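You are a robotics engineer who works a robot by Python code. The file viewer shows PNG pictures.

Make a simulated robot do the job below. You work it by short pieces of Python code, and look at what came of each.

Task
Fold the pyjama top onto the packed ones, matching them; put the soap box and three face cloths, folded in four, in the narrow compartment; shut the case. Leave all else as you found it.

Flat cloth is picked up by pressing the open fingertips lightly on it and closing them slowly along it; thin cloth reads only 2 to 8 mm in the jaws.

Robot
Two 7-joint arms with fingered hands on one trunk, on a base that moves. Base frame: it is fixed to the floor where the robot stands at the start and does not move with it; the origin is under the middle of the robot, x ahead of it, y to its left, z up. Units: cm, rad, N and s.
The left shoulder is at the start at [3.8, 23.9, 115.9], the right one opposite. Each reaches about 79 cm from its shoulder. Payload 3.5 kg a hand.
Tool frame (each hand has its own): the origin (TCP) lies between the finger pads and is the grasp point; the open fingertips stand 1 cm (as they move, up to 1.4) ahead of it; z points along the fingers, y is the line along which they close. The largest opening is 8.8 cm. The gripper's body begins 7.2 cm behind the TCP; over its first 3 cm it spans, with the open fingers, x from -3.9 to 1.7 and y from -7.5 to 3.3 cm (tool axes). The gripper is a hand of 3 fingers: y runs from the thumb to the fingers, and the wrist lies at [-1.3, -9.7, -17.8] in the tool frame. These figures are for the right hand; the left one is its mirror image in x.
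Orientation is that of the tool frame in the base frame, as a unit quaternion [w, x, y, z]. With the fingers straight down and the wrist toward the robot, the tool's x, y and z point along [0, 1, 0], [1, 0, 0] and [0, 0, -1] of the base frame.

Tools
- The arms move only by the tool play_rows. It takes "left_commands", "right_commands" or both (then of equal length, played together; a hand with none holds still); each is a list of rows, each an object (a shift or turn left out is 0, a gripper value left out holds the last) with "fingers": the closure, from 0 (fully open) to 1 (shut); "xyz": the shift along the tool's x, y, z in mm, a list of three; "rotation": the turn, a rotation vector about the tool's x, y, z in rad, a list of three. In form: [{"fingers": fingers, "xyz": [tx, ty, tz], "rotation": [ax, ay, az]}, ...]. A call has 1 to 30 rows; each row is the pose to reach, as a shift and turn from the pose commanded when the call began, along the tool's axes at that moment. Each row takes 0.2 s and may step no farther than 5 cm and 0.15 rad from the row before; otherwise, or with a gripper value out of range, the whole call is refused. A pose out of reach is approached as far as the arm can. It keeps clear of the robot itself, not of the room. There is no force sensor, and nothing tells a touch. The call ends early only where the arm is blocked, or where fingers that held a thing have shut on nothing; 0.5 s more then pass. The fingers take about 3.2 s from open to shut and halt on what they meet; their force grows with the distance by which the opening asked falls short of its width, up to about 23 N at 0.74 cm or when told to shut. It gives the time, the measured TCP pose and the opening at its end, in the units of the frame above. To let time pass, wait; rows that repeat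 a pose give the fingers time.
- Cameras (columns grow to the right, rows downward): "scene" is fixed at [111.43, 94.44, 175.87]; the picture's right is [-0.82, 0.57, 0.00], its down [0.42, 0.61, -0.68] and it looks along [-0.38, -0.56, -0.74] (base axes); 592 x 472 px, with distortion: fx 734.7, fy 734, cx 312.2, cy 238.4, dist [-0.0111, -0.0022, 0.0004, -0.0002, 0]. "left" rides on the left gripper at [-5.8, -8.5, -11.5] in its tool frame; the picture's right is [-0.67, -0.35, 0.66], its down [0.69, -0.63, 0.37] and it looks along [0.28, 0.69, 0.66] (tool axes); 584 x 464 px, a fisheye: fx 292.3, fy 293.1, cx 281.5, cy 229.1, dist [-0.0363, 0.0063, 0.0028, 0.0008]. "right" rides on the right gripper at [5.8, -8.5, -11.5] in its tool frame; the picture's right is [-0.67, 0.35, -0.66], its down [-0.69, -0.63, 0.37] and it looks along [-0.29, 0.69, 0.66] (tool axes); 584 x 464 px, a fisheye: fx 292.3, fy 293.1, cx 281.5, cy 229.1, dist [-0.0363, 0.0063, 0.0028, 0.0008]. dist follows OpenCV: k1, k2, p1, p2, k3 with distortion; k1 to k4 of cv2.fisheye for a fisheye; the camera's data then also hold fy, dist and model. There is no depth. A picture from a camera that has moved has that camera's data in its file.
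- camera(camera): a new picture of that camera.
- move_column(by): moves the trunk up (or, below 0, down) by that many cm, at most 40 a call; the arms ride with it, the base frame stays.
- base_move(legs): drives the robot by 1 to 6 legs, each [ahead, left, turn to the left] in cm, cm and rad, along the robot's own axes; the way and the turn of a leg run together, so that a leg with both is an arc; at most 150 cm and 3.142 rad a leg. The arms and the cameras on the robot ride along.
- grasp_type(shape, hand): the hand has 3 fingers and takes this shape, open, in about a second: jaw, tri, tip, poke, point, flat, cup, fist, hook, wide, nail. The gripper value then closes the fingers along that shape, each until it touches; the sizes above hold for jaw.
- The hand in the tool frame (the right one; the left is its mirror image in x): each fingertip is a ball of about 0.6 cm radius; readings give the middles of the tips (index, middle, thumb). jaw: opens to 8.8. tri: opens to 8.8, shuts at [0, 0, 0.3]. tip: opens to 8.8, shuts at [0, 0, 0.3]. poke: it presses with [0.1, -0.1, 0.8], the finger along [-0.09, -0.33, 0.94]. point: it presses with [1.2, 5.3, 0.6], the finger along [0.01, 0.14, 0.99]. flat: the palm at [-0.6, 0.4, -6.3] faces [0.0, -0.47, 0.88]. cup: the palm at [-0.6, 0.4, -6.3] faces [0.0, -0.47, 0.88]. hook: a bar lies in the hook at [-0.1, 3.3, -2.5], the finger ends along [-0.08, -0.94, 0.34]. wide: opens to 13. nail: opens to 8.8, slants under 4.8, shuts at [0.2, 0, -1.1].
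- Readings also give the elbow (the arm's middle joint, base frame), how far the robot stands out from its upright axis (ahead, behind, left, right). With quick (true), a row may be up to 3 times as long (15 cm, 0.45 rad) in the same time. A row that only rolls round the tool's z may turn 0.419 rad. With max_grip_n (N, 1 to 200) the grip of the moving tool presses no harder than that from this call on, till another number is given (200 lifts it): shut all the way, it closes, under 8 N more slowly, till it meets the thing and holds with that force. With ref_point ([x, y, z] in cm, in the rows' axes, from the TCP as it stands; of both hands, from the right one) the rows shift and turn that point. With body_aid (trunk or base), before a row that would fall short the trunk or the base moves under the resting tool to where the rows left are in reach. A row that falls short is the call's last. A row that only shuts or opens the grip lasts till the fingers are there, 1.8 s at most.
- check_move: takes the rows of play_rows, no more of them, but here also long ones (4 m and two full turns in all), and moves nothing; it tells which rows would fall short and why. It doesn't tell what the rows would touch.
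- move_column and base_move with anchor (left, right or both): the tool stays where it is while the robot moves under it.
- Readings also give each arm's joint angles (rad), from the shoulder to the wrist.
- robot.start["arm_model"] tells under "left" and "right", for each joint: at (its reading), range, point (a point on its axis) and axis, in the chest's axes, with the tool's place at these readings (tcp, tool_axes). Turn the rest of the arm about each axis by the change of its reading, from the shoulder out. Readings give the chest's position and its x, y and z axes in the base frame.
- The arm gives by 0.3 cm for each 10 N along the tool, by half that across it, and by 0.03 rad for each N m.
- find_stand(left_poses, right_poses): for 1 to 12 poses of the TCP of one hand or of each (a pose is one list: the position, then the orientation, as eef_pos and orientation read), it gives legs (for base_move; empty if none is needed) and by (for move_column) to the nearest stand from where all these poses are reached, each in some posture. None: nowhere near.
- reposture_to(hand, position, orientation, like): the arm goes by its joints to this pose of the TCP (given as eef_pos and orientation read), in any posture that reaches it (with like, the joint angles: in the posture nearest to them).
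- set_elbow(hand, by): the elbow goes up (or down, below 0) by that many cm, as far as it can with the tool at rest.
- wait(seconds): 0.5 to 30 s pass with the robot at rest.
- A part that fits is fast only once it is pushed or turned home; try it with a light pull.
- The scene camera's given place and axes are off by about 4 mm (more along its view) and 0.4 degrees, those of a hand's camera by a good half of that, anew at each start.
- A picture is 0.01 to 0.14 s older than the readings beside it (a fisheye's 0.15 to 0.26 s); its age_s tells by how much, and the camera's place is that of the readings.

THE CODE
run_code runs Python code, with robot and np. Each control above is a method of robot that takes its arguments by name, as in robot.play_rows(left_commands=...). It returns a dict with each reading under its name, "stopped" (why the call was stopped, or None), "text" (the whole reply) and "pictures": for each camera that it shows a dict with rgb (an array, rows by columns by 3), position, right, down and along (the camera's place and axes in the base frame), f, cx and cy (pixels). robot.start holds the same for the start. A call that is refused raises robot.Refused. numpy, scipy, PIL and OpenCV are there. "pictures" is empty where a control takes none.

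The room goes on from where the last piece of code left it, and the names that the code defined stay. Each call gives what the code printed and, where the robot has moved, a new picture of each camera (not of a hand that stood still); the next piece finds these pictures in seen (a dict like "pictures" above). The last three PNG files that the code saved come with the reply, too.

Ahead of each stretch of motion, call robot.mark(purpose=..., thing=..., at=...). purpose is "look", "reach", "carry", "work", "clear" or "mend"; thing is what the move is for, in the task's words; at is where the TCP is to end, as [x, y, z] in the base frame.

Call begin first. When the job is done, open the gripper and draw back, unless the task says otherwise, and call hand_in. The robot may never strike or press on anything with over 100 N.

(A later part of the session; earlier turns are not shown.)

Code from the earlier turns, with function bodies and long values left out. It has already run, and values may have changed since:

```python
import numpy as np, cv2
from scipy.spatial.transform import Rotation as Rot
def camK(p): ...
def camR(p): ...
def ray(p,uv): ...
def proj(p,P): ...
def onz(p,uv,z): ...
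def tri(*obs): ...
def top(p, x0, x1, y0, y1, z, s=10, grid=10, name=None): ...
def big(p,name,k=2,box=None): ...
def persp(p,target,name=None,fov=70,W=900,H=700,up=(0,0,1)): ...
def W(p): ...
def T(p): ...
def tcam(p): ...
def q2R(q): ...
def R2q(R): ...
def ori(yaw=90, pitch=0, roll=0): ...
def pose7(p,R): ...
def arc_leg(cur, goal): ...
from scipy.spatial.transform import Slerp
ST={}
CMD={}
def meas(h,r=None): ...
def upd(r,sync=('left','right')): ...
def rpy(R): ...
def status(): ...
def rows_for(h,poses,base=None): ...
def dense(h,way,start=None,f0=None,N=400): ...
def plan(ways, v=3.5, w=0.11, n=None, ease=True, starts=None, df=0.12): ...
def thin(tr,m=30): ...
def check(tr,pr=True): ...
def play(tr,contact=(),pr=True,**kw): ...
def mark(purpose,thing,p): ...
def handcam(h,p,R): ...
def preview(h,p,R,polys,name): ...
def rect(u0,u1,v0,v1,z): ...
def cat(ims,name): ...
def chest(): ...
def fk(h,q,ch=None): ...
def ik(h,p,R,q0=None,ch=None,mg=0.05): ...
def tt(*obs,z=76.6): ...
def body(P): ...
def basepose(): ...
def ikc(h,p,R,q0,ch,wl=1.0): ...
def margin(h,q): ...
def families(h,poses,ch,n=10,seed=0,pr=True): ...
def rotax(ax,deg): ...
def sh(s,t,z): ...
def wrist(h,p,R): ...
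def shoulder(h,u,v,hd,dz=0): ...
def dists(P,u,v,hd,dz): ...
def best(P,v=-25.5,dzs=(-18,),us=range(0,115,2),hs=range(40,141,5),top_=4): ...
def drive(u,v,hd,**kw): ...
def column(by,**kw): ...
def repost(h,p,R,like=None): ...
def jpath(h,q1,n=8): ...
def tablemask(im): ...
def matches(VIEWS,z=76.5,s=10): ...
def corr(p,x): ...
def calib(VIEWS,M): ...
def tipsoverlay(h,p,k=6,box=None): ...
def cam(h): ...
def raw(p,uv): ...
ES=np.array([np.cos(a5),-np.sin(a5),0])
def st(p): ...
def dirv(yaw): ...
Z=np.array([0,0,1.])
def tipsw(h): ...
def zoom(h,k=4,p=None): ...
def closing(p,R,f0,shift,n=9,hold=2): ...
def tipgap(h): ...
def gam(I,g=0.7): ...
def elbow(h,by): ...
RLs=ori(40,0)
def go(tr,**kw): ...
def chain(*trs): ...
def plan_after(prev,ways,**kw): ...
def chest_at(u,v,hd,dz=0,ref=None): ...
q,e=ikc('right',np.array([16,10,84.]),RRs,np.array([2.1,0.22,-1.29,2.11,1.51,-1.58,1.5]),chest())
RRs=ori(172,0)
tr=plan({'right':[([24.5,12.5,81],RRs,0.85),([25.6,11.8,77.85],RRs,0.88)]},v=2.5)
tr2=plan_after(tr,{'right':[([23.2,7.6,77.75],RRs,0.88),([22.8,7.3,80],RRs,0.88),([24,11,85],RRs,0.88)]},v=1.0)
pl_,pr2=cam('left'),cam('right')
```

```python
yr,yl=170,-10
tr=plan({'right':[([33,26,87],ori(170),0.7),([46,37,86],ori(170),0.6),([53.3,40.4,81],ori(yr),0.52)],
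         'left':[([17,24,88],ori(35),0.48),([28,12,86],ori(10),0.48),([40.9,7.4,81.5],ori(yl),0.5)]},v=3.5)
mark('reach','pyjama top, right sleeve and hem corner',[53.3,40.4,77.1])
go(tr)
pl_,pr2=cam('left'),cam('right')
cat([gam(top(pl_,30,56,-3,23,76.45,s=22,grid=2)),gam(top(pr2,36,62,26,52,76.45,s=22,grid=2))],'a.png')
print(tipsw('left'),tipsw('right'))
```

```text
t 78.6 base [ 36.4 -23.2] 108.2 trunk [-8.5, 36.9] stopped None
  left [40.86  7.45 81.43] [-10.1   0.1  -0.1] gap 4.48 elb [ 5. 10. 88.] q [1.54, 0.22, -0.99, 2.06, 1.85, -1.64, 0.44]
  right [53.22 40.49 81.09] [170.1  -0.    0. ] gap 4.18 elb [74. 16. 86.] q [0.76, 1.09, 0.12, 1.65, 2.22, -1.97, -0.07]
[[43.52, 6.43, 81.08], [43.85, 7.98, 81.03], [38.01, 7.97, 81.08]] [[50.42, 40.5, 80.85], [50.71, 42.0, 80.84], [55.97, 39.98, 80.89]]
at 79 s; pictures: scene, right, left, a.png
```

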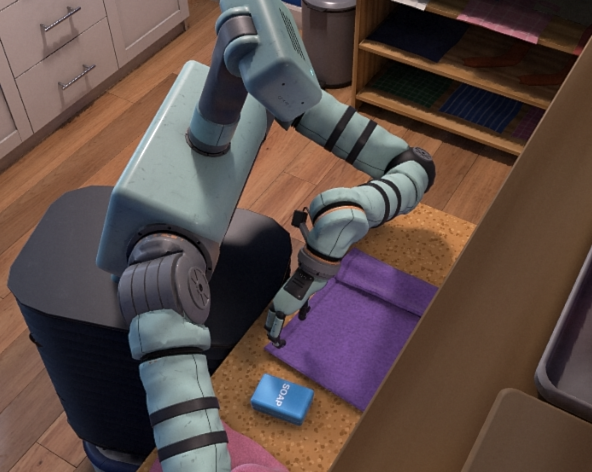

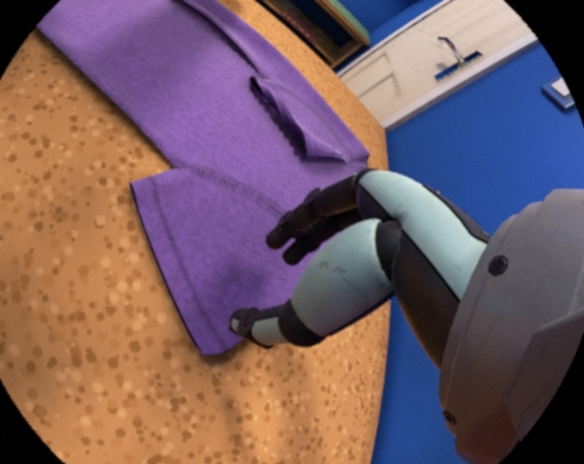

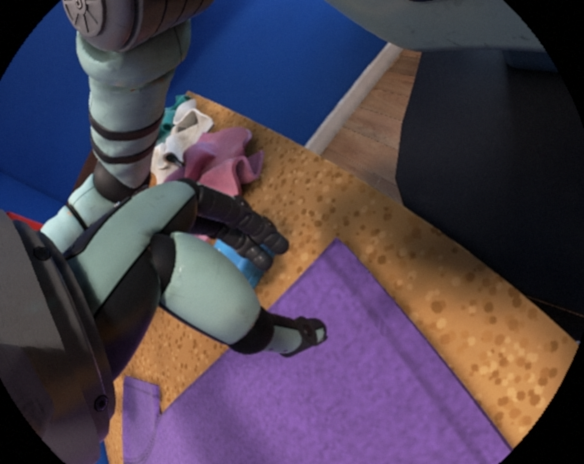

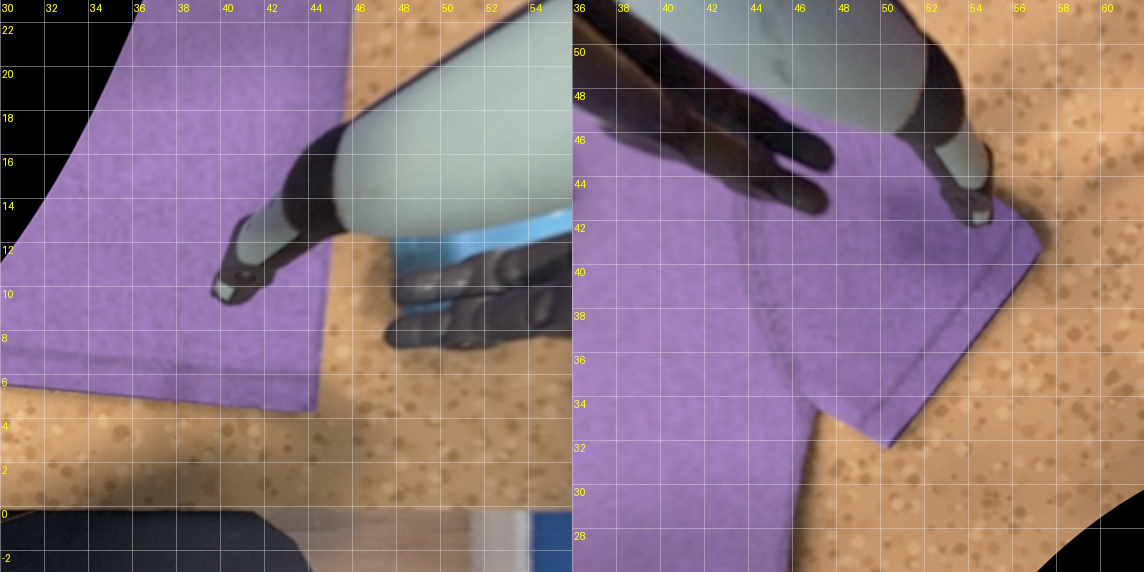

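```python
elbow('right',15); elbow('left',9)
CMD['left']=meas('left'); CMD['right']=meas('right')
pL=np.array([41.9,7.1,0]); pR=np.array([53.3,40.75,0]); zp=77.12
tr=plan({'left':[(pL+78.3*Z,ori(yl),0.5),(pL+zp*Z,ori(yl),0.5)],'right':[(pR+78.3*Z,ori(yr),0.52),(pR+zp*Z,ori(yr),0.52)]},v=1.2)
tr2={'left':closing(pL+zp*Z,ori(yl),0.5,-1.7,n=11,hold=3),'right':closing(pR+zp*Z,ori(yr),0.52,1.6,n=11,hold=3)}
go(chain(tr,tr2),contact=('left','right'),max_grip_n=12)
print(tipgap('left'),tipgap('right'),tipsw('left'),tipsw('right'))
cat([zoom('left',3),zoom('right',3)],'a.png')
```

```text
t 80.1 base [ 36.4 -23.2] 108.2 trunk [-8.5, 36.9] stopped None
  left [40.89  7.47 81.47] [-10.1  -0.   -0.2] gap 4.48 elb [ 5. 10. 88.] q [1.54, 0.22, -0.99, 2.06, 1.85, -1.64, 0.44]
  right [53.24 40.47 81.06] [170.1  -0.    0. ] gap 4.18 elb [ 78.  15. 101.] q [1.06, 1.64, -0.72, 1.67, 2.49, -1.23, -0.55]
t 81.2 base [ 36.4 -23.2] 108.2 trunk [-8.5, 36.9] stopped None
  left [40.87  7.5  81.47] [-10.    0.1  -0.1] gap 4.48 elb [ 3. 12. 97.] q [1.82, 0.38, -1.22, 2.07, 1.85, -1.2, 0.33]
  right [53.21 40.47 81.03] [170.1  -0.    0. ] gap 4.18 elb [ 78.  15. 101.] q [1.06, 1.64, -0.72, 1.67, 2.48, -1.23, -0.55]
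t 85.7 base [ 36.4 -23.2] 108.2 trunk [-8.5, 36.9] stopped None
  left [40.28  7.36 77.15] [-10.    0.1  -0.1] gap 0.74 elb [ 2. 11. 94.] q [1.72, 0.38, -1.29, 2.07, 1.73, -1.17, 0.29]
  right [51.69 41.02 77.22] [170.1  -0.    0. ] gap 0.52 elb [77. 16. 99.] q [1.08, 1.56, -0.81, 1.65, 2.4, -1.14, -0.58]
[1.39 1.56] [1.06 1.28] [[40.88, 6.72, 76.85], [41.13, 8.16, 76.93], [39.73, 7.48, 77.05]] [[50.96, 40.69, 76.87], [51.28, 42.03, 77.02], [51.96, 40.95, 77.09]]
at 86 s; pictures: scene, right, left, a.png
```

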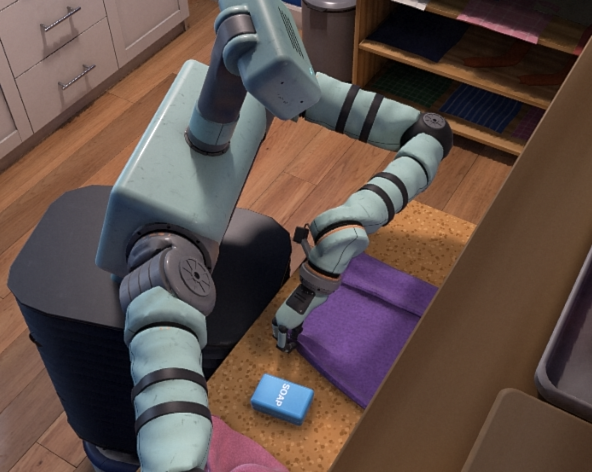

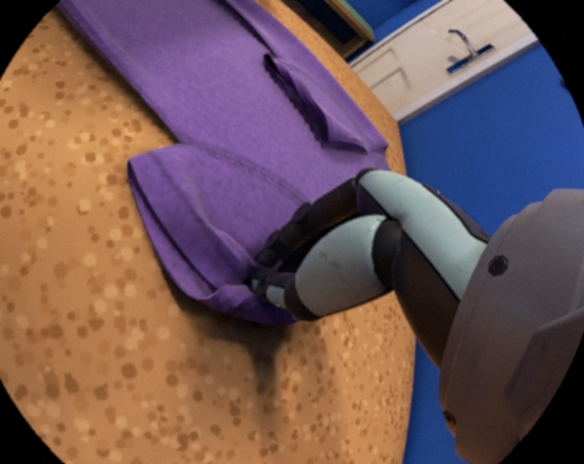

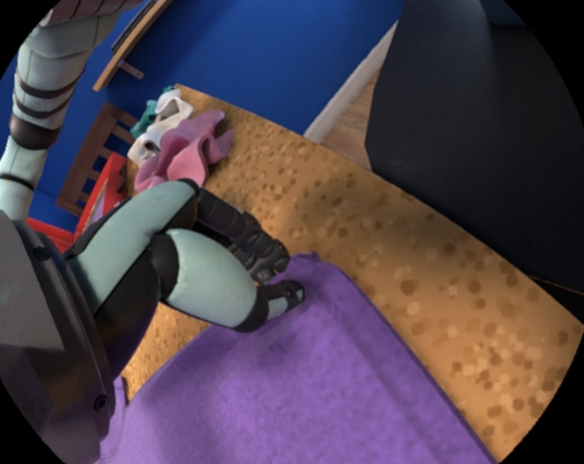

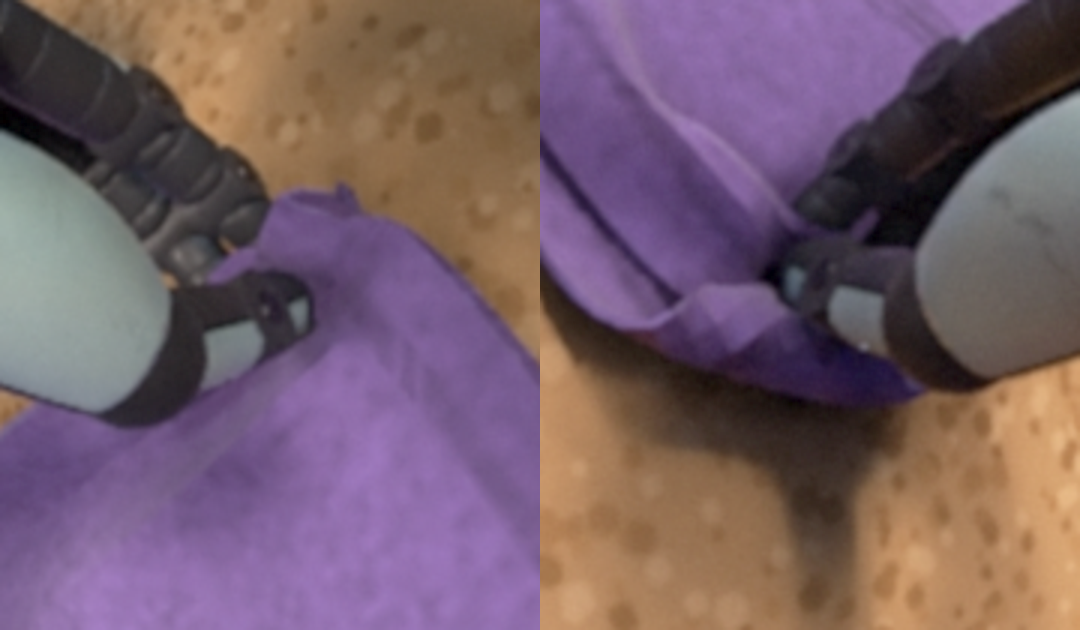

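```python
RR=rotax(ES,5)@ori(178,-30); RL=ori(0,22)
tr=plan({'right':[(sh(19.5,37.4,81.5),ori(170),1),(sh(14.5,37.4,84.8),ori(171,0),1),(sh(8,37.4,86),ori(173,-10),1),(sh(0.3,37.4,81.3),RR,1)],
         'left':[(sh(13.2,2.9,78.6),ori(-9),1),(sh(12.0,2.9,79.6),ori(-8,3),1),(sh(10.3,2.8,80.0),ori(-5,10),1),(sh(7.9,2.6,79.1),RL,1)]},v=2.0,w=0.08)
mark('work','pyjama top, fold right side in',sh(0.3,37.4,81.3))
go(tr)
print(tipgap('left'),tipgap('right'))
pl_,pr2=cam('left'),cam('right')
cat([gam(top(pl_,10,60,0,60,76.8,s=12,grid=5)),gam(top(pr2,10,60,0,60,76.8,s=12,grid=5))],'a.png')
```

```text
t 90.1 base [ 36.4 -23.2] 108.2 trunk [-8.5, 36.9] stopped None
  left [34.45  7.58 79.12] [-0.1 21.7  0. ] gap 0.52 elb [-9.  3. 87.] q [1.35, 0.71, -1.11, 2.33, 1.57, -0.9, 0.12]
  right [29.96 42.99 81.35] [177.9 -30.1  -5.3] gap 0.55 elb [ 54.  27. 100.] q [1.8, 0.81, -1.21, 1.24, 2.09, -1.78, 0.16]
[1.12 1.31] [1.24 1.23]
at 90 s; pictures: scene, right, left, a.png
```

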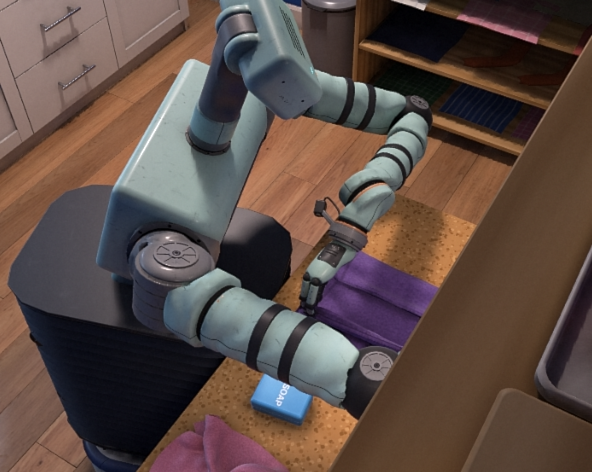

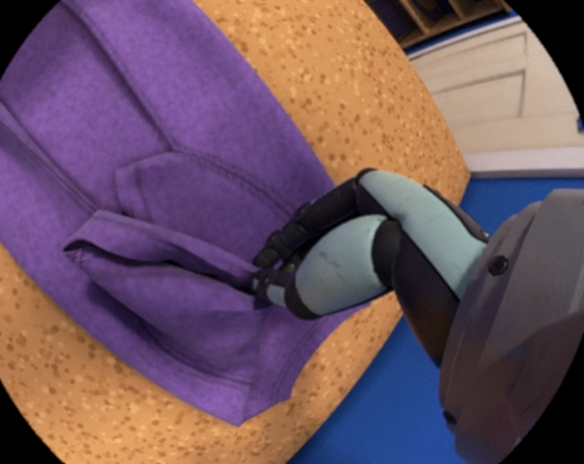

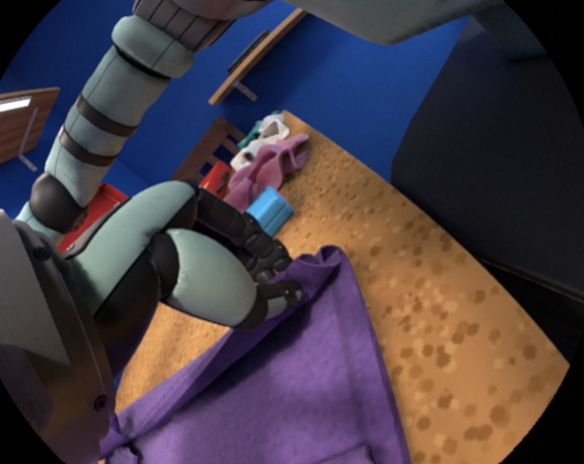

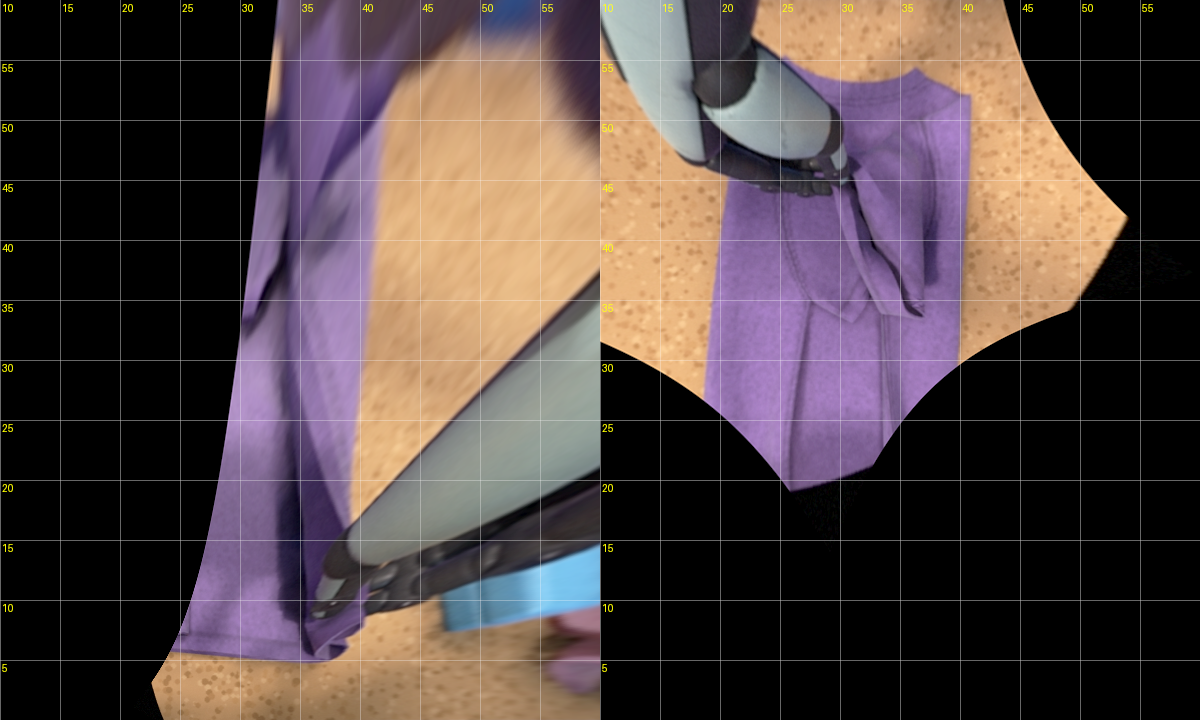

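```python
tr=plan({'right':[(sh(-1.5,37.2,80.4),RR,1),(sh(-2.3,37.2,80.4),RR,0.72),(sh(-6,37,82.5),RR,0.62),(sh(2,37,86),ori(150,-5),0.5)],
         'left':[(sh(6.0,2.4,78.8),RL,1),(sh(5.2,2.4,79.0),RL,0.72),(sh(2.5,2.6,81.5),ori(0,15),0.68),(sh(7,3.5,85),ori(0,0),0.75)]},v=2.0,df=0.07)
mark('clear','pyjama top',sh(2,37,86))
go(tr)
pl_,pr2=cam('left'),cam('right')
cat([gam(top(pl_,10,50,0,60,77,s=14,grid=5)),gam(top(pr2,10,50,0,60,77,s=14,grid=5))],'a.png')
gam(top(cam('scene'),10,65,-2,26,76.6,s=20,grid=2)).save('c.png')
```

```text
t 93.7 base [ 36.4 -23.2] 108.2 trunk [-8.5, 36.9] stopped None
  left [33.58  8.53 84.95] [-0.   0.2 -0.1] gap 2.18 elb [ -5.   9. 101.] q [1.87, 0.68, -1.17, 2.26, 1.91, -1.16, 0.44]
  right [31.54 42.43 86.02] [150.1  -5.    0.2] gap 4.18 elb [ 64.  25. 101.] q [1.7, 1.15, -1.08, 1.62, 1.94, -1.35, 0.52]
at 94 s; pictures: scene, right, left, a.png, c.png
```

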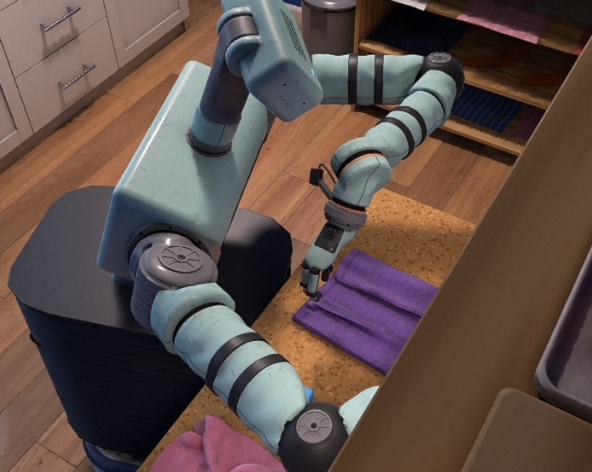

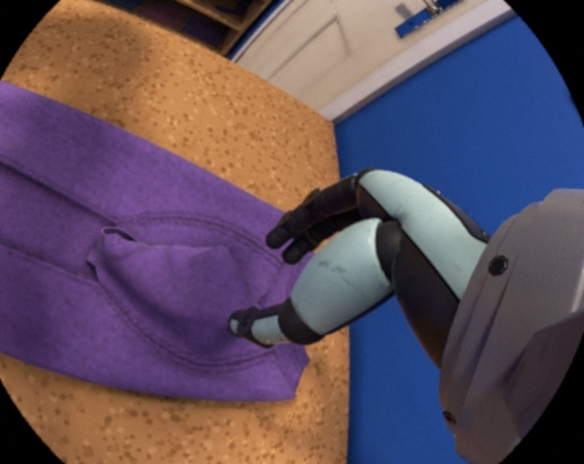

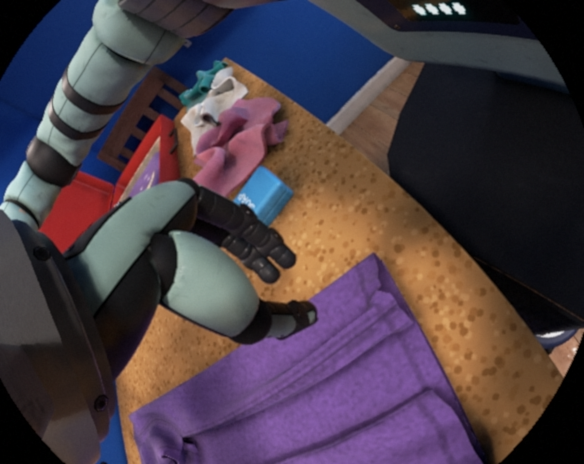

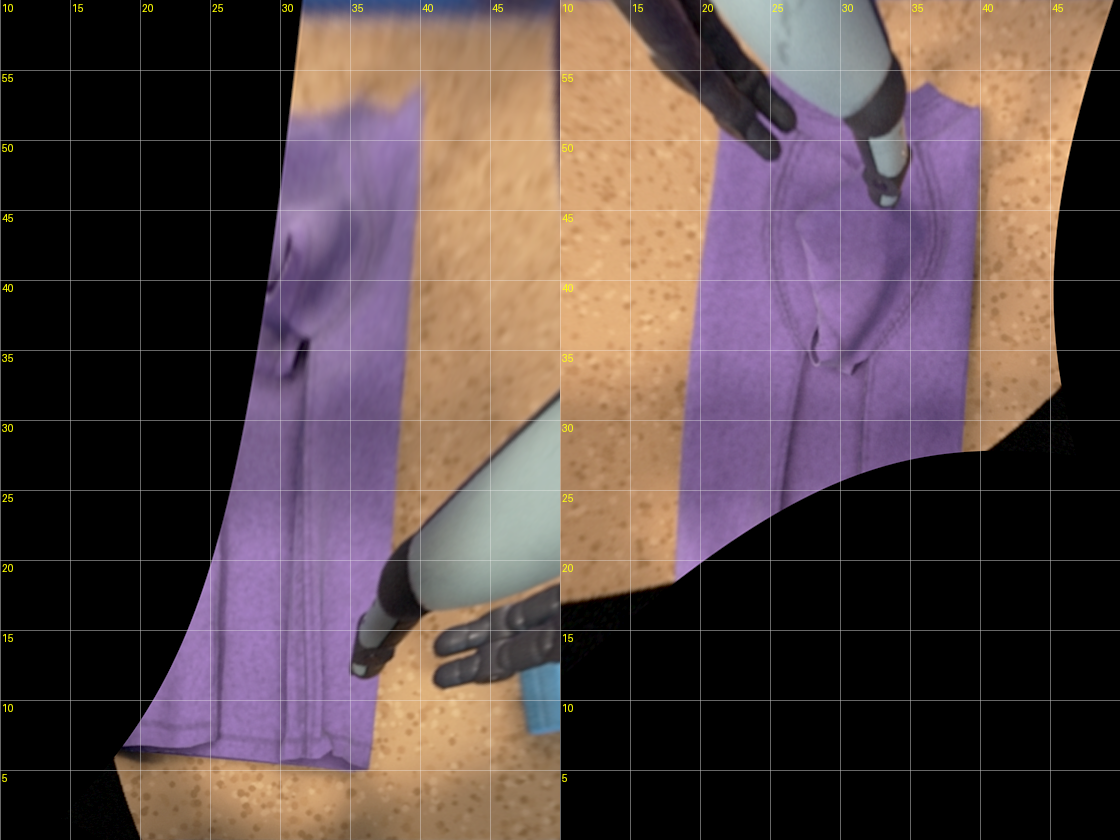

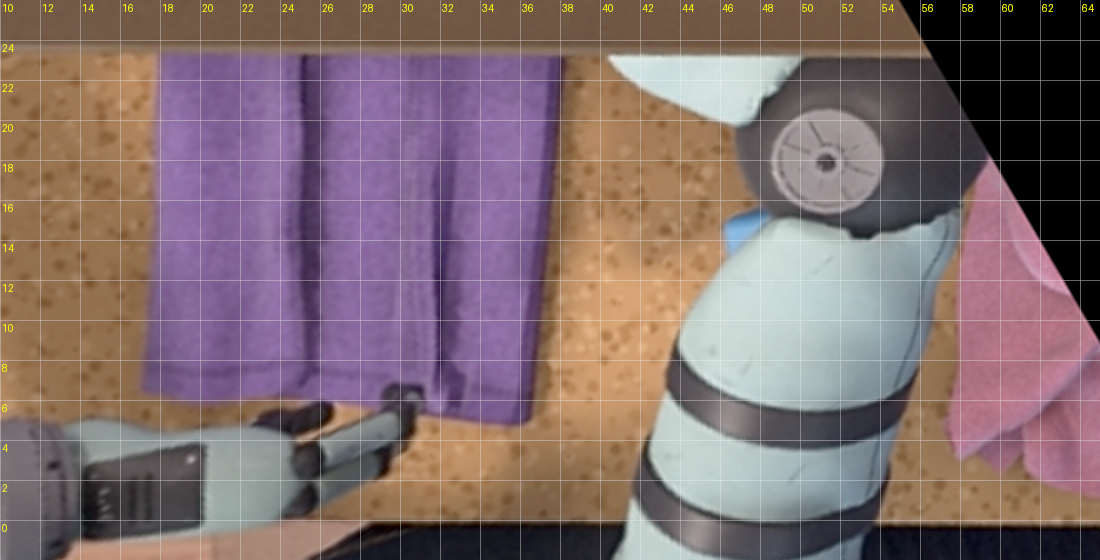

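```python
RLs=ori(10,0); RRs=ori(135,0)
tr=plan({'left':[([35.0,8.2,78.15],RLs,0.88)],'right':[([33.0,41.5,78.9],RRs,0.5)]},v=2.5)
tr2=plan_after(tr,{'left':[([32,8.2,78.0],RLs,0.88),([28.2,8.3,77.9],RLs,0.88),([26,9,83],ori(30,0),0.88)],
          'right':[([29.5,39.3,78.6],RRs,0.5),([24.5,36.2,78.35],RRs,0.5),([26,34,85],ori(125,0),0.5)]},v=1.4)
mark('work','pyjama top, smooth the right flap',[28.2,8.3,77.9])
go(chain(tr,tr2))
pl_,pr2=cam('left'),cam('right')
cat([gam(top(pl_,10,50,0,60,77,s=14,grid=5)),gam(top(pr2,10,50,0,60,77,s=14,grid=5))],'a.png')
gam(top(cam('scene'),10,65,-2,26,76.6,s=20,grid=2)).save('c.png')
```

```text
t 98.0 base [ 36.4 -23.2] 108.2 trunk [-8.5, 36.9] stopped None
  left [25.88  9.06 82.99] [30.1 -0.   0. ] gap 1.15 elb [-12.   4.  99.] q [1.71, 0.92, -1.11, 2.52, 1.62, -1.32, 1.06]
  right [25.95 33.95 84.98] [124.9  -0.   -0.3] gap 4.18 elb [ 61.  26. 102.] q [1.79, 1.06, -1.18, 2.02, 1.55, -1.56, 1.6]
at 98 s; pictures: scene, right, left, a.png, c.png
```

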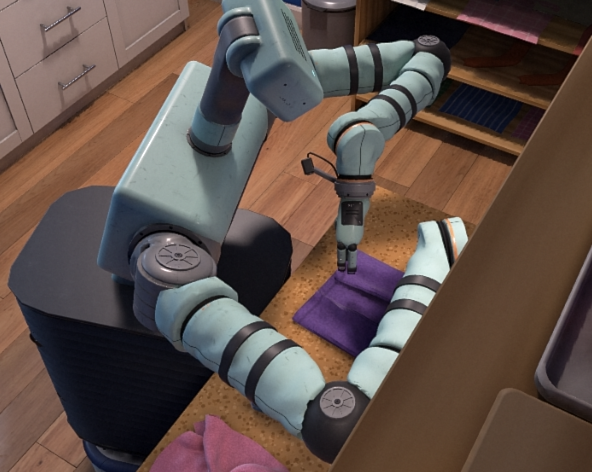

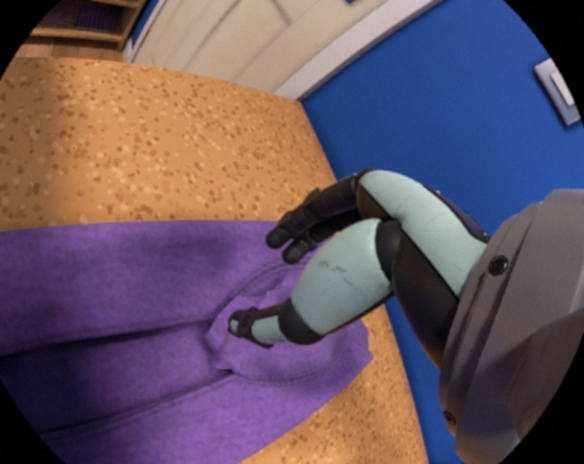

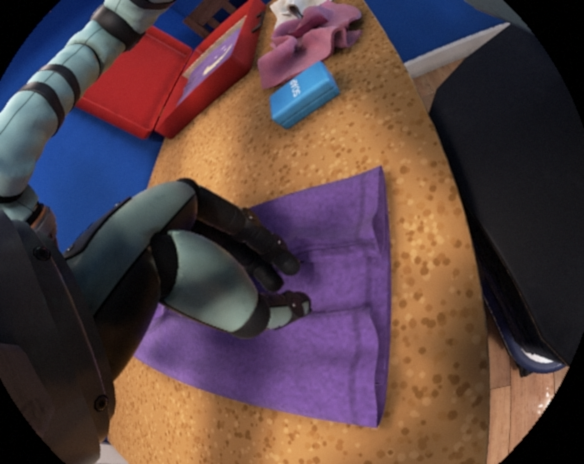

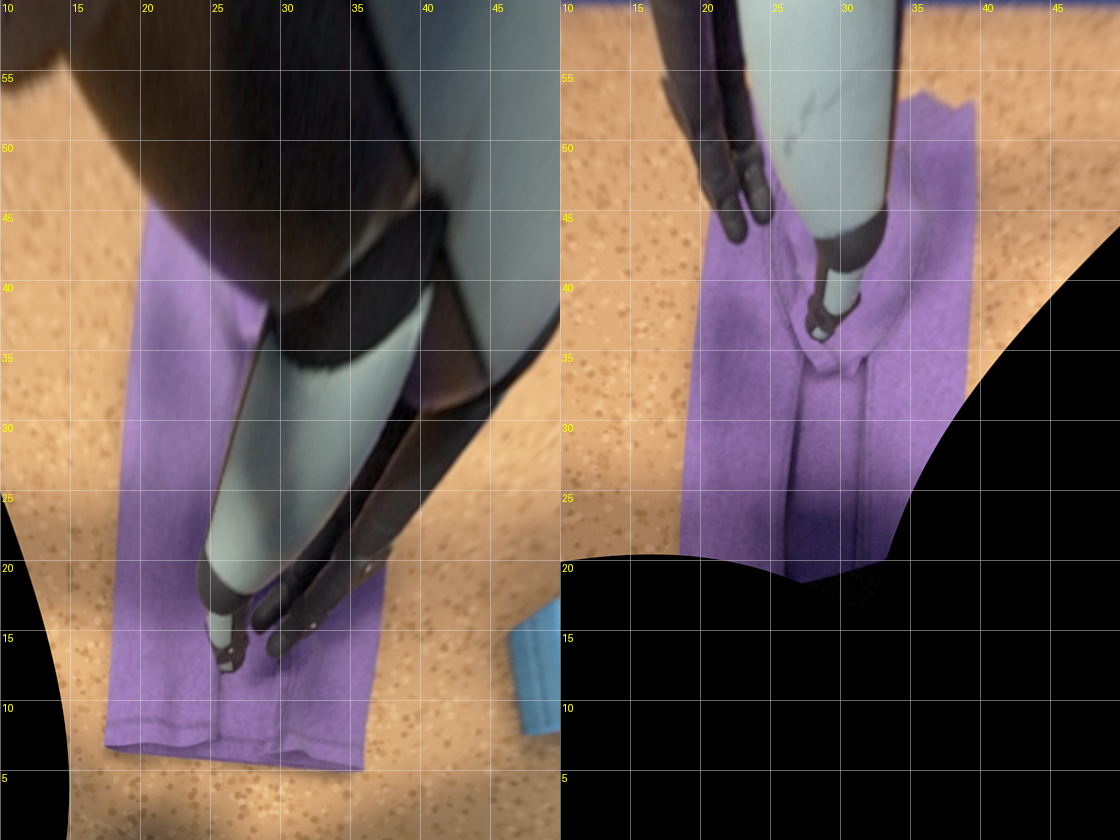

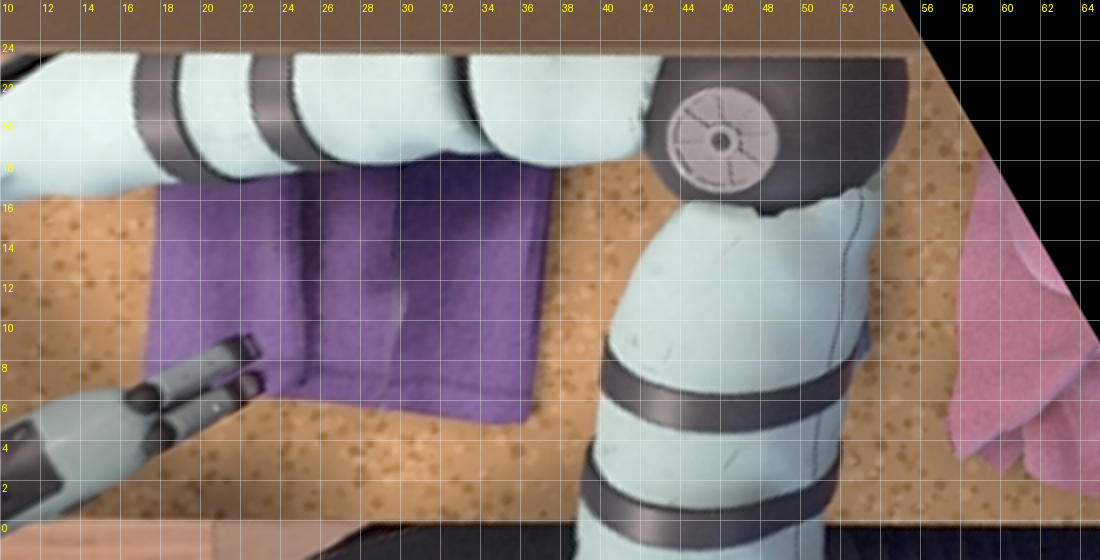

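```python
QL=np.array([1.4,0.9,-0.8,1.9,1.6,-1.6,1.0]); 
def track(h,poses,ch,q=None,pr=True):
    q=np.array(ST[h+'_joint angles']) if q is None else np.array(q,float); out=[]
    for _ in range(3): q,e=ikc(h,np.array(poses[0][0],float),poses[0][1],q,ch)
    out.append((q,e))
    for a,b in zip(poses[:-1],poses[1:]):
        sl=Slerp([0,1],Rot.from_matrix([a[1],b[1]])); em=0
        for s in (0.34,0.67,1):
            q,e=ikc(h,np.array(a[0])*(1-s)+np.array(b[0])*s,sl(s).as_matrix(),q,ch); em=max(em,e)
        out.append((q,em))
    if pr:
        for q,e in out:
            pts=fk(h,q,ch)[2]; print(' ',h,q.round(2).tolist(),'err %.1f'%e,'mg %.2f'%margin(h,q),'elb',pts[3].round(0).tolist(),'wr',pts[5].round(0).tolist())
    return [o[0] for o in out]
cA=chest_at(25.5,-38,85); cB=chest_at(27,-23.3,85)
track('left',[(sh(-7,3,77.3),ori(68)),(sh(-7,14,88),ori(70))],cA,QL); track('right',[(sh(7.5,3,77.3),ori(102)),(sh(7.5,14,88),ori(100))],cA,QL)
track('left',[(sh(-7,28,88),ori(70)),(sh(-7,44,80),ori(75,-12))],cB,QL); track('right',[(sh(7.5,28,88),ori(100)),(sh(7.5,44,80),ori(95,-12))],cB,QL)
print('crossed pick')
for (u,hd) in ((25,70),(20,65),(27,85)):
    c=chest_at(u,-23.5,hd); print(u,hd)
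    track('left',[(sh(0,24,90),ori(-20,-15)),(sh(7.5,26,78),ori(-95,-30))],c,QL); track('right',[(sh(-7.5,26,78),ori(85,25))],c,QL)
```

```text
left [1.27, 1.0, -0.9, 2.43, 1.38, -1.94, 1.88] err 0.0 mg 0.08 elb [-13.0, 2.0, 90.0] wr [15.0, 1.0, 95.0]
  left [1.66, 1.04, -0.94, 2.01, 1.65, -1.77, 1.59] err 0.0 mg 0.50 elb [-11.0, 5.0, 99.0] wr [16.0, 12.0, 106.0]
  right [1.53, 0.88, -1.16, 2.35, 1.38, -1.92, 2.06] err 0.0 mg 0.17 elb [66.0, -1.0, 93.0] wr [37.0, -1.0, 95.0]
  right [1.83, 0.93, -1.12, 1.94, 1.63, -1.72, 1.69] err 0.0 mg 0.57 elb [65.0, 0.0, 102.0] wr [38.0, 10.0, 106.0]
  left [1.72, 1.09, -1.02, 2.05, 1.65, -1.7, 1.61] err 0.0 mg 0.47 elb [-10.0, 19.0, 101.0] wr [17.0, 26.0, 106.0]
  left [1.75, 0.64, -1.06, 1.01, 1.63, -1.55, 1.01] err 0.0 mg 0.97 elb [2.0, 23.0, 97.0] wr [20.0, 45.0, 99.0]
  right [1.84, 0.93, -1.13, 1.97, 1.64, -1.73, 1.73] err 0.0 mg 0.55 elb [66.0, 15.0, 102.0] wr [39.0, 24.0, 106.0]
  right [1.82, 0.49, -1.1, 0.87, 1.61, -1.53, 1.04] err 0.0 mg 0.84 elb [55.0, 19.0, 98.0] wr [39.0, 43.0, 99.0]
crossed pick
25 70
  left [1.68, 1.17, -0.88, 1.86, 2.45, -1.82, 0.12] err 0.0 mg 0.41 elb [-2.0, 26.0, 101.0] wr [24.0, 32.0, 110.0]
  left [1.74, 0.79, -1.21, 1.67, 2.28, -1.95, -0.99] err 0.0 mg 0.58 elb [9.0, 28.0, 98.0] wr [37.0, 30.0, 98.0]
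  right [1.61, -0.02, -1.23, 1.51, 0.71, -1.95, 2.08] err 0.0 mg 0.38 elb [49.0, 10.0, 88.0] wr [21.0, 16.0, 90.0]
20 65
  left [1.68, 1.16, -0.87, 1.85, 2.41, -1.81, 0.2] err 0.0 mg 0.45 elb [-3.0, 29.0, 101.0] wr [24.0, 32.0, 110.0]
  left [1.73, 0.77, -1.19, 1.61, 2.28, -1.96, -0.94] err 0.0 mg 0.58 elb [9.0, 29.0, 97.0] wr [37.0, 30.0, 98.0]
  right [1.59, 0.02, -1.23, 1.56, 0.67, -1.85, 1.98] err 0.0 mg 0.43 elb [48.0, 7.0, 87.0] wr [21.0, 16.0, 90.0]
27 85
  left [1.81, 0.76, -0.93, 1.58, 2.42, -1.93, 0.05] err 0.0 mg 0.44 elb [-1.0, 22.0, 100.0] wr [24.0, 32.0, 110.0]
  left [1.82, 0.4, -1.19, 1.34, 2.27, -2.05, -1.13] err 0.0 mg 0.60 elb [10.0, 23.0, 97.0] wr [37.0, 30.0, 98.0]
  right [1.2, 0.03, -0.9, 1.75, 0.42, -2.18, 1.86] err 0.0 mg 0.43 elb [46.0, 10.0, 78.0] wr [21.0, 16.0, 90.0]
at 98 s; pictures: none, as the robot has not moved
```

```python
mark('reach','pyjama top, hem corners',sh(-7,3,77.4))
drive(25,-39,85)
yl,yr=68,102
tr=plan({'left':[(sh(-7.0,2.6,82),ori(yl),0.45)],'right':[(sh(7.6,2.6,82),ori(yr),0.45)]},v=3)
go(tr)
pl_,pr2=cam('left'),cam('right')
cat([gam(top(pl_,12,42,0,24,76.8,s=20,grid=2)),gam(top(pr2,12,42,0,24,76.8,s=20,grid=2))],'a.png')
cat([gam(top(pl_,10,50,0,60,76.8,s=14,grid=5)),gam(top(pr2,10,50,0,60,76.8,s=14,grid=5))],'b.png')
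print(tipsw('left'),tipsw('right'))
```

```text
t 100.2 base [ 24.7 -38.8] 85.4 trunk [-8.4, 37.0] stopped None
  left [28.02 -5.2  83.01] [ 7.1 -0.   0. ] gap 1.15 elb [-8.  5. 99.] q [1.71, 0.92, -1.11, 2.52, 1.62, -1.32, 1.05]
  right [37.8  17.77 84.96] [ 1.02e+02 -1.00e-01 -1.00e-01] gap 4.18 elb [ 67.  -3. 102.] q [1.78, 1.06, -1.18, 2.01, 1.56, -1.56, 1.59]
t 102.9 base [ 24.7 -38.8] 85.4 trunk [-8.4, 37.0] stopped None
  left [19.47  8.9  82.01] [67.8  0.1 -0.2] gap 4.66 elb [-13.   2.  93.] q [1.39, 0.99, -0.82, 2.42, 1.6, -2.04, 1.93]
  right [34.06  7.63 82.01] [102.   -0.2  -0.2] gap 4.85 elb [ 66.  -2. 102.] q [1.83, 1.0, -1.29, 2.36, 1.52, -1.75, 2.06]
[[21.06, 11.54, 81.79], [19.84, 11.98, 81.71], [18.38, 6.14, 81.78]] [[32.89, 10.54, 81.56], [34.32, 10.81, 81.63], [34.71, 4.68, 81.8]]
at 103 s; pictures: scene, right, left, a.png, b.png
```

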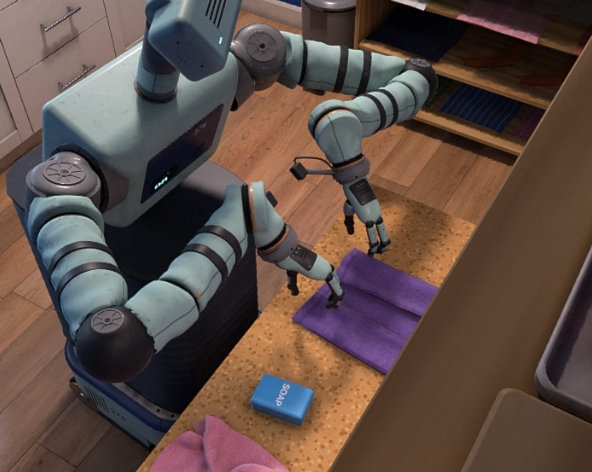

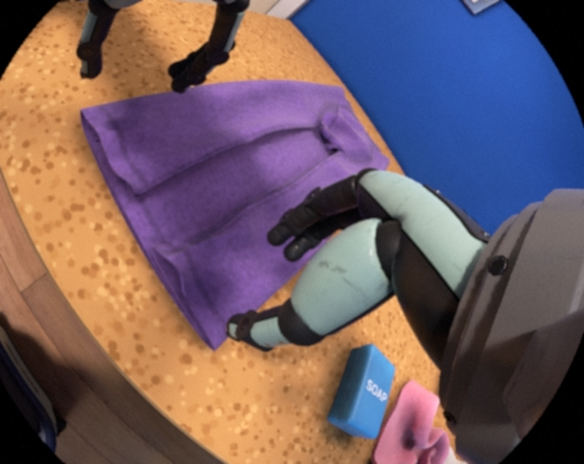

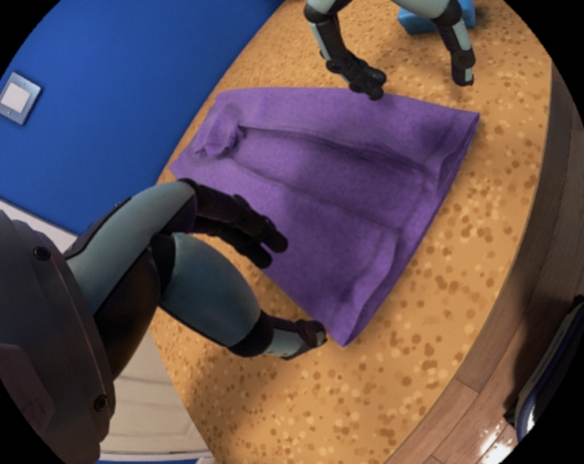

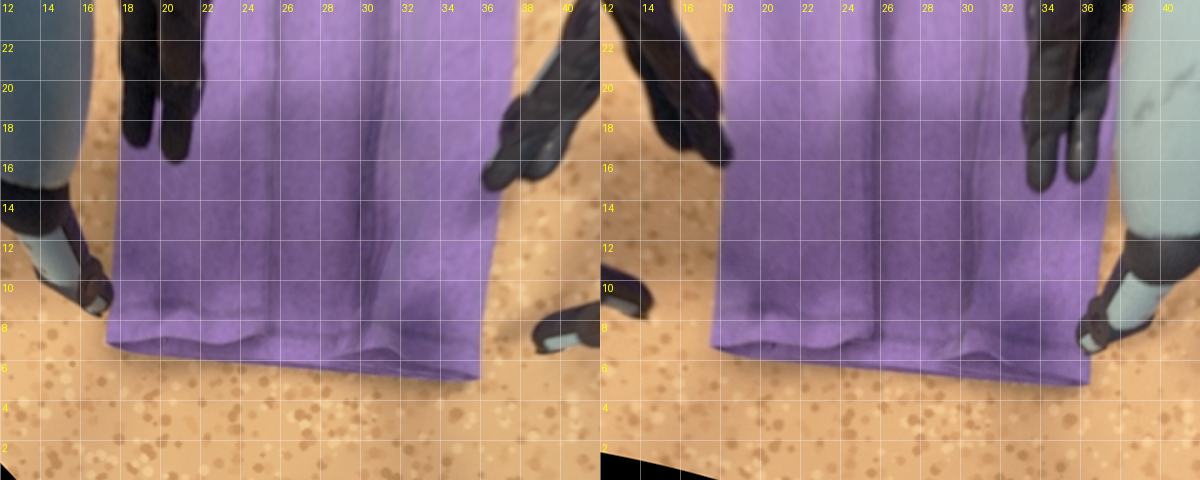

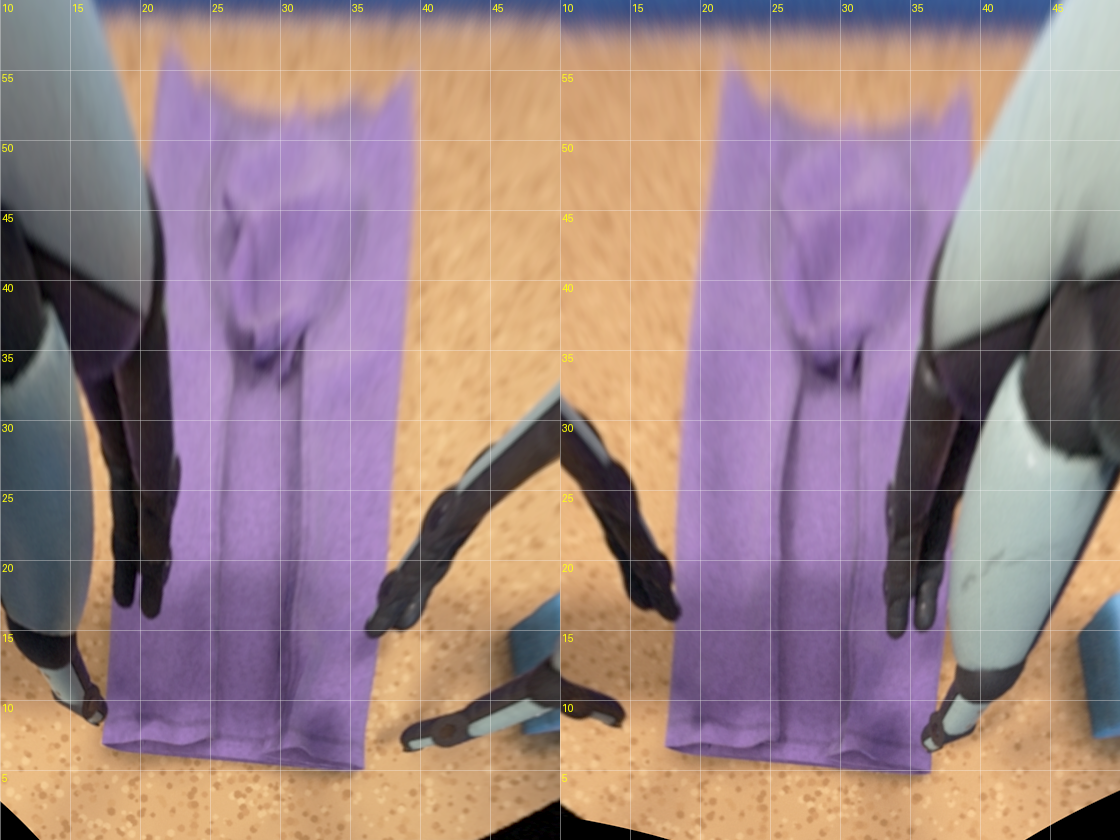

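```python
RL,RR=ori(yl,4),ori(yr,4)
pL=np.array([18.75,5.95,0])+2.95*dirv(yl); pR=np.array([34.65,4.55,0])+3.0*dirv(yr); zp=77.15
tr=plan({'left':[(pL+78.5*Z,RL,0.45),(pL+zp*Z,RL,0.45)],'right':[(pR+78.5*Z,RR,0.45),(pR+zp*Z,RR,0.45)]},v=1.2)
tr2={'left':closing(pL+zp*Z,RL,0.45,1.7,n=11,hold=3),'right':closing(pR+zp*Z,RR,0.45,1.7,n=11,hold=3)}
for h in tr2: tr2[h]=[(p+Z*0.2*min(1,i/10),R_,f) for i,(p,R_,f) in enumerate(tr2[h])]
go(chain(tr,tr2),contact=('left','right'),max_grip_n=12)
print(tipgap('left'),tipgap('right'),tipsw('left'),tipsw('right'))
cat([zoom('left',3),zoom('right',3)],'a.png')
```

```text
t 107.0 base [ 24.7 -38.8] 85.4 trunk [-8.4, 37.0] stopped None
  left [20.49 10.28 77.38] [68.2  3.9  0.1] gap 1.0 elb [-13.   1.  88.] q [1.24, 0.92, -0.88, 2.38, 1.28, -1.96, 1.84]
  right [33.61  9.09 77.39] [102.    4.2   0. ] gap 1.11 elb [66. -2. 98.] q [1.68, 0.95, -1.35, 2.34, 1.24, -1.72, 2.08]
[1.41 1.62] [1.75 1.98] [[21.33, 11.0, 77.24], [20.03, 11.39, 77.28], [20.54, 9.84, 77.33]] [[32.95, 9.92, 77.12], [34.28, 10.19, 77.25], [33.63, 8.31, 77.2]]
at 107 s; pictures: scene, right, left, a.png
```

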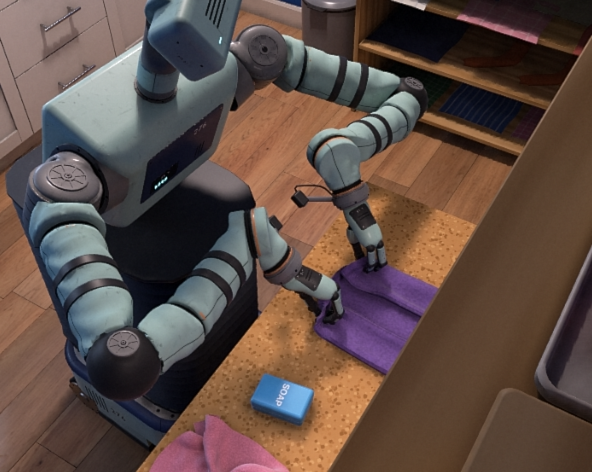

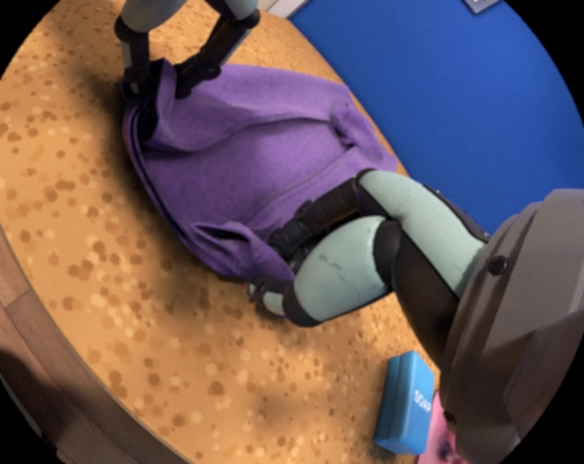

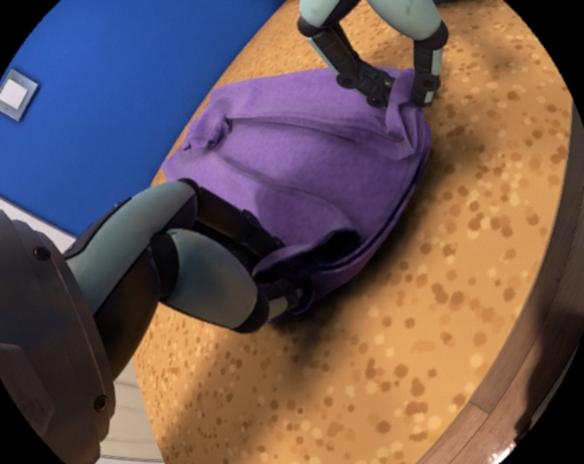

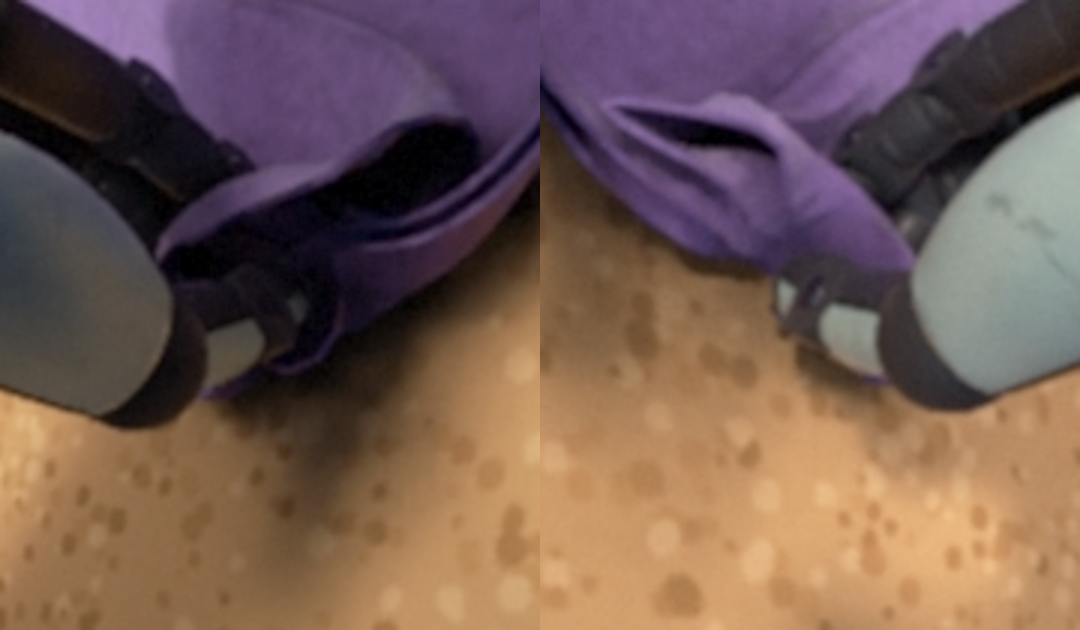

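```python
print(st(meas('left')[0]),st(meas('right')[0]))
tr=plan({'left':[(sh(-6.3,8,81.8),ori(70,3),1),(sh(-6.6,21.5,93.5),ori(72,-3),1)],'right':[(sh(7.1,8,81.8),ori(100,3),1),(sh(7.3,21.5,93.5),ori(98,-3),1)]},v=2.5)
mark('work','pyjama top, fold hem up to collar',sh(-6.6,42,81))
if go(tr):
    drive(26,-23.5,85,anchor='both')
print(tipgap('left'),tipgap('right'))
```

```text
(-6.2, 4.0) (7.0, 4.0)
t 109.9 base [ 24.7 -38.8] 85.4 trunk [-8.4, 37.0] stopped None
  left [21.65 27.76 93.46] [72.2 -2.9  0.3] gap 0.81 elb [-4.  6. 99.] q [1.74, 0.77, -0.74, 1.51, 1.7, -2.0, 1.38]
  right [35.44 26.44 93.52] [98.  -2.9  0.2] gap 0.85 elb [ 60.   0. 106.] q [1.99, 0.83, -1.15, 1.47, 1.78, -1.67, 1.38]
t 113.5 base [ 26.1 -24.1] 84.5 trunk [-8.4, 37.0] stopped None
  left [21.53 27.31 93.56] [72.2 -3.   0.2] gap 0.81 elb [ -9.  19. 103.] q [1.78, 1.04, -0.83, 2.16, 2.02, -2.12, 1.96]
  right [35.39 26.02 93.6 ] [98.1 -3.  -0.1] gap 0.85 elb [ 66.  12. 110.] q [2.12, 1.03, -1.22, 2.1, 1.94, -1.78, 1.9]
[1.34 1.44] [1.7  1.89]
at 113 s; pictures: scene, right, left
```

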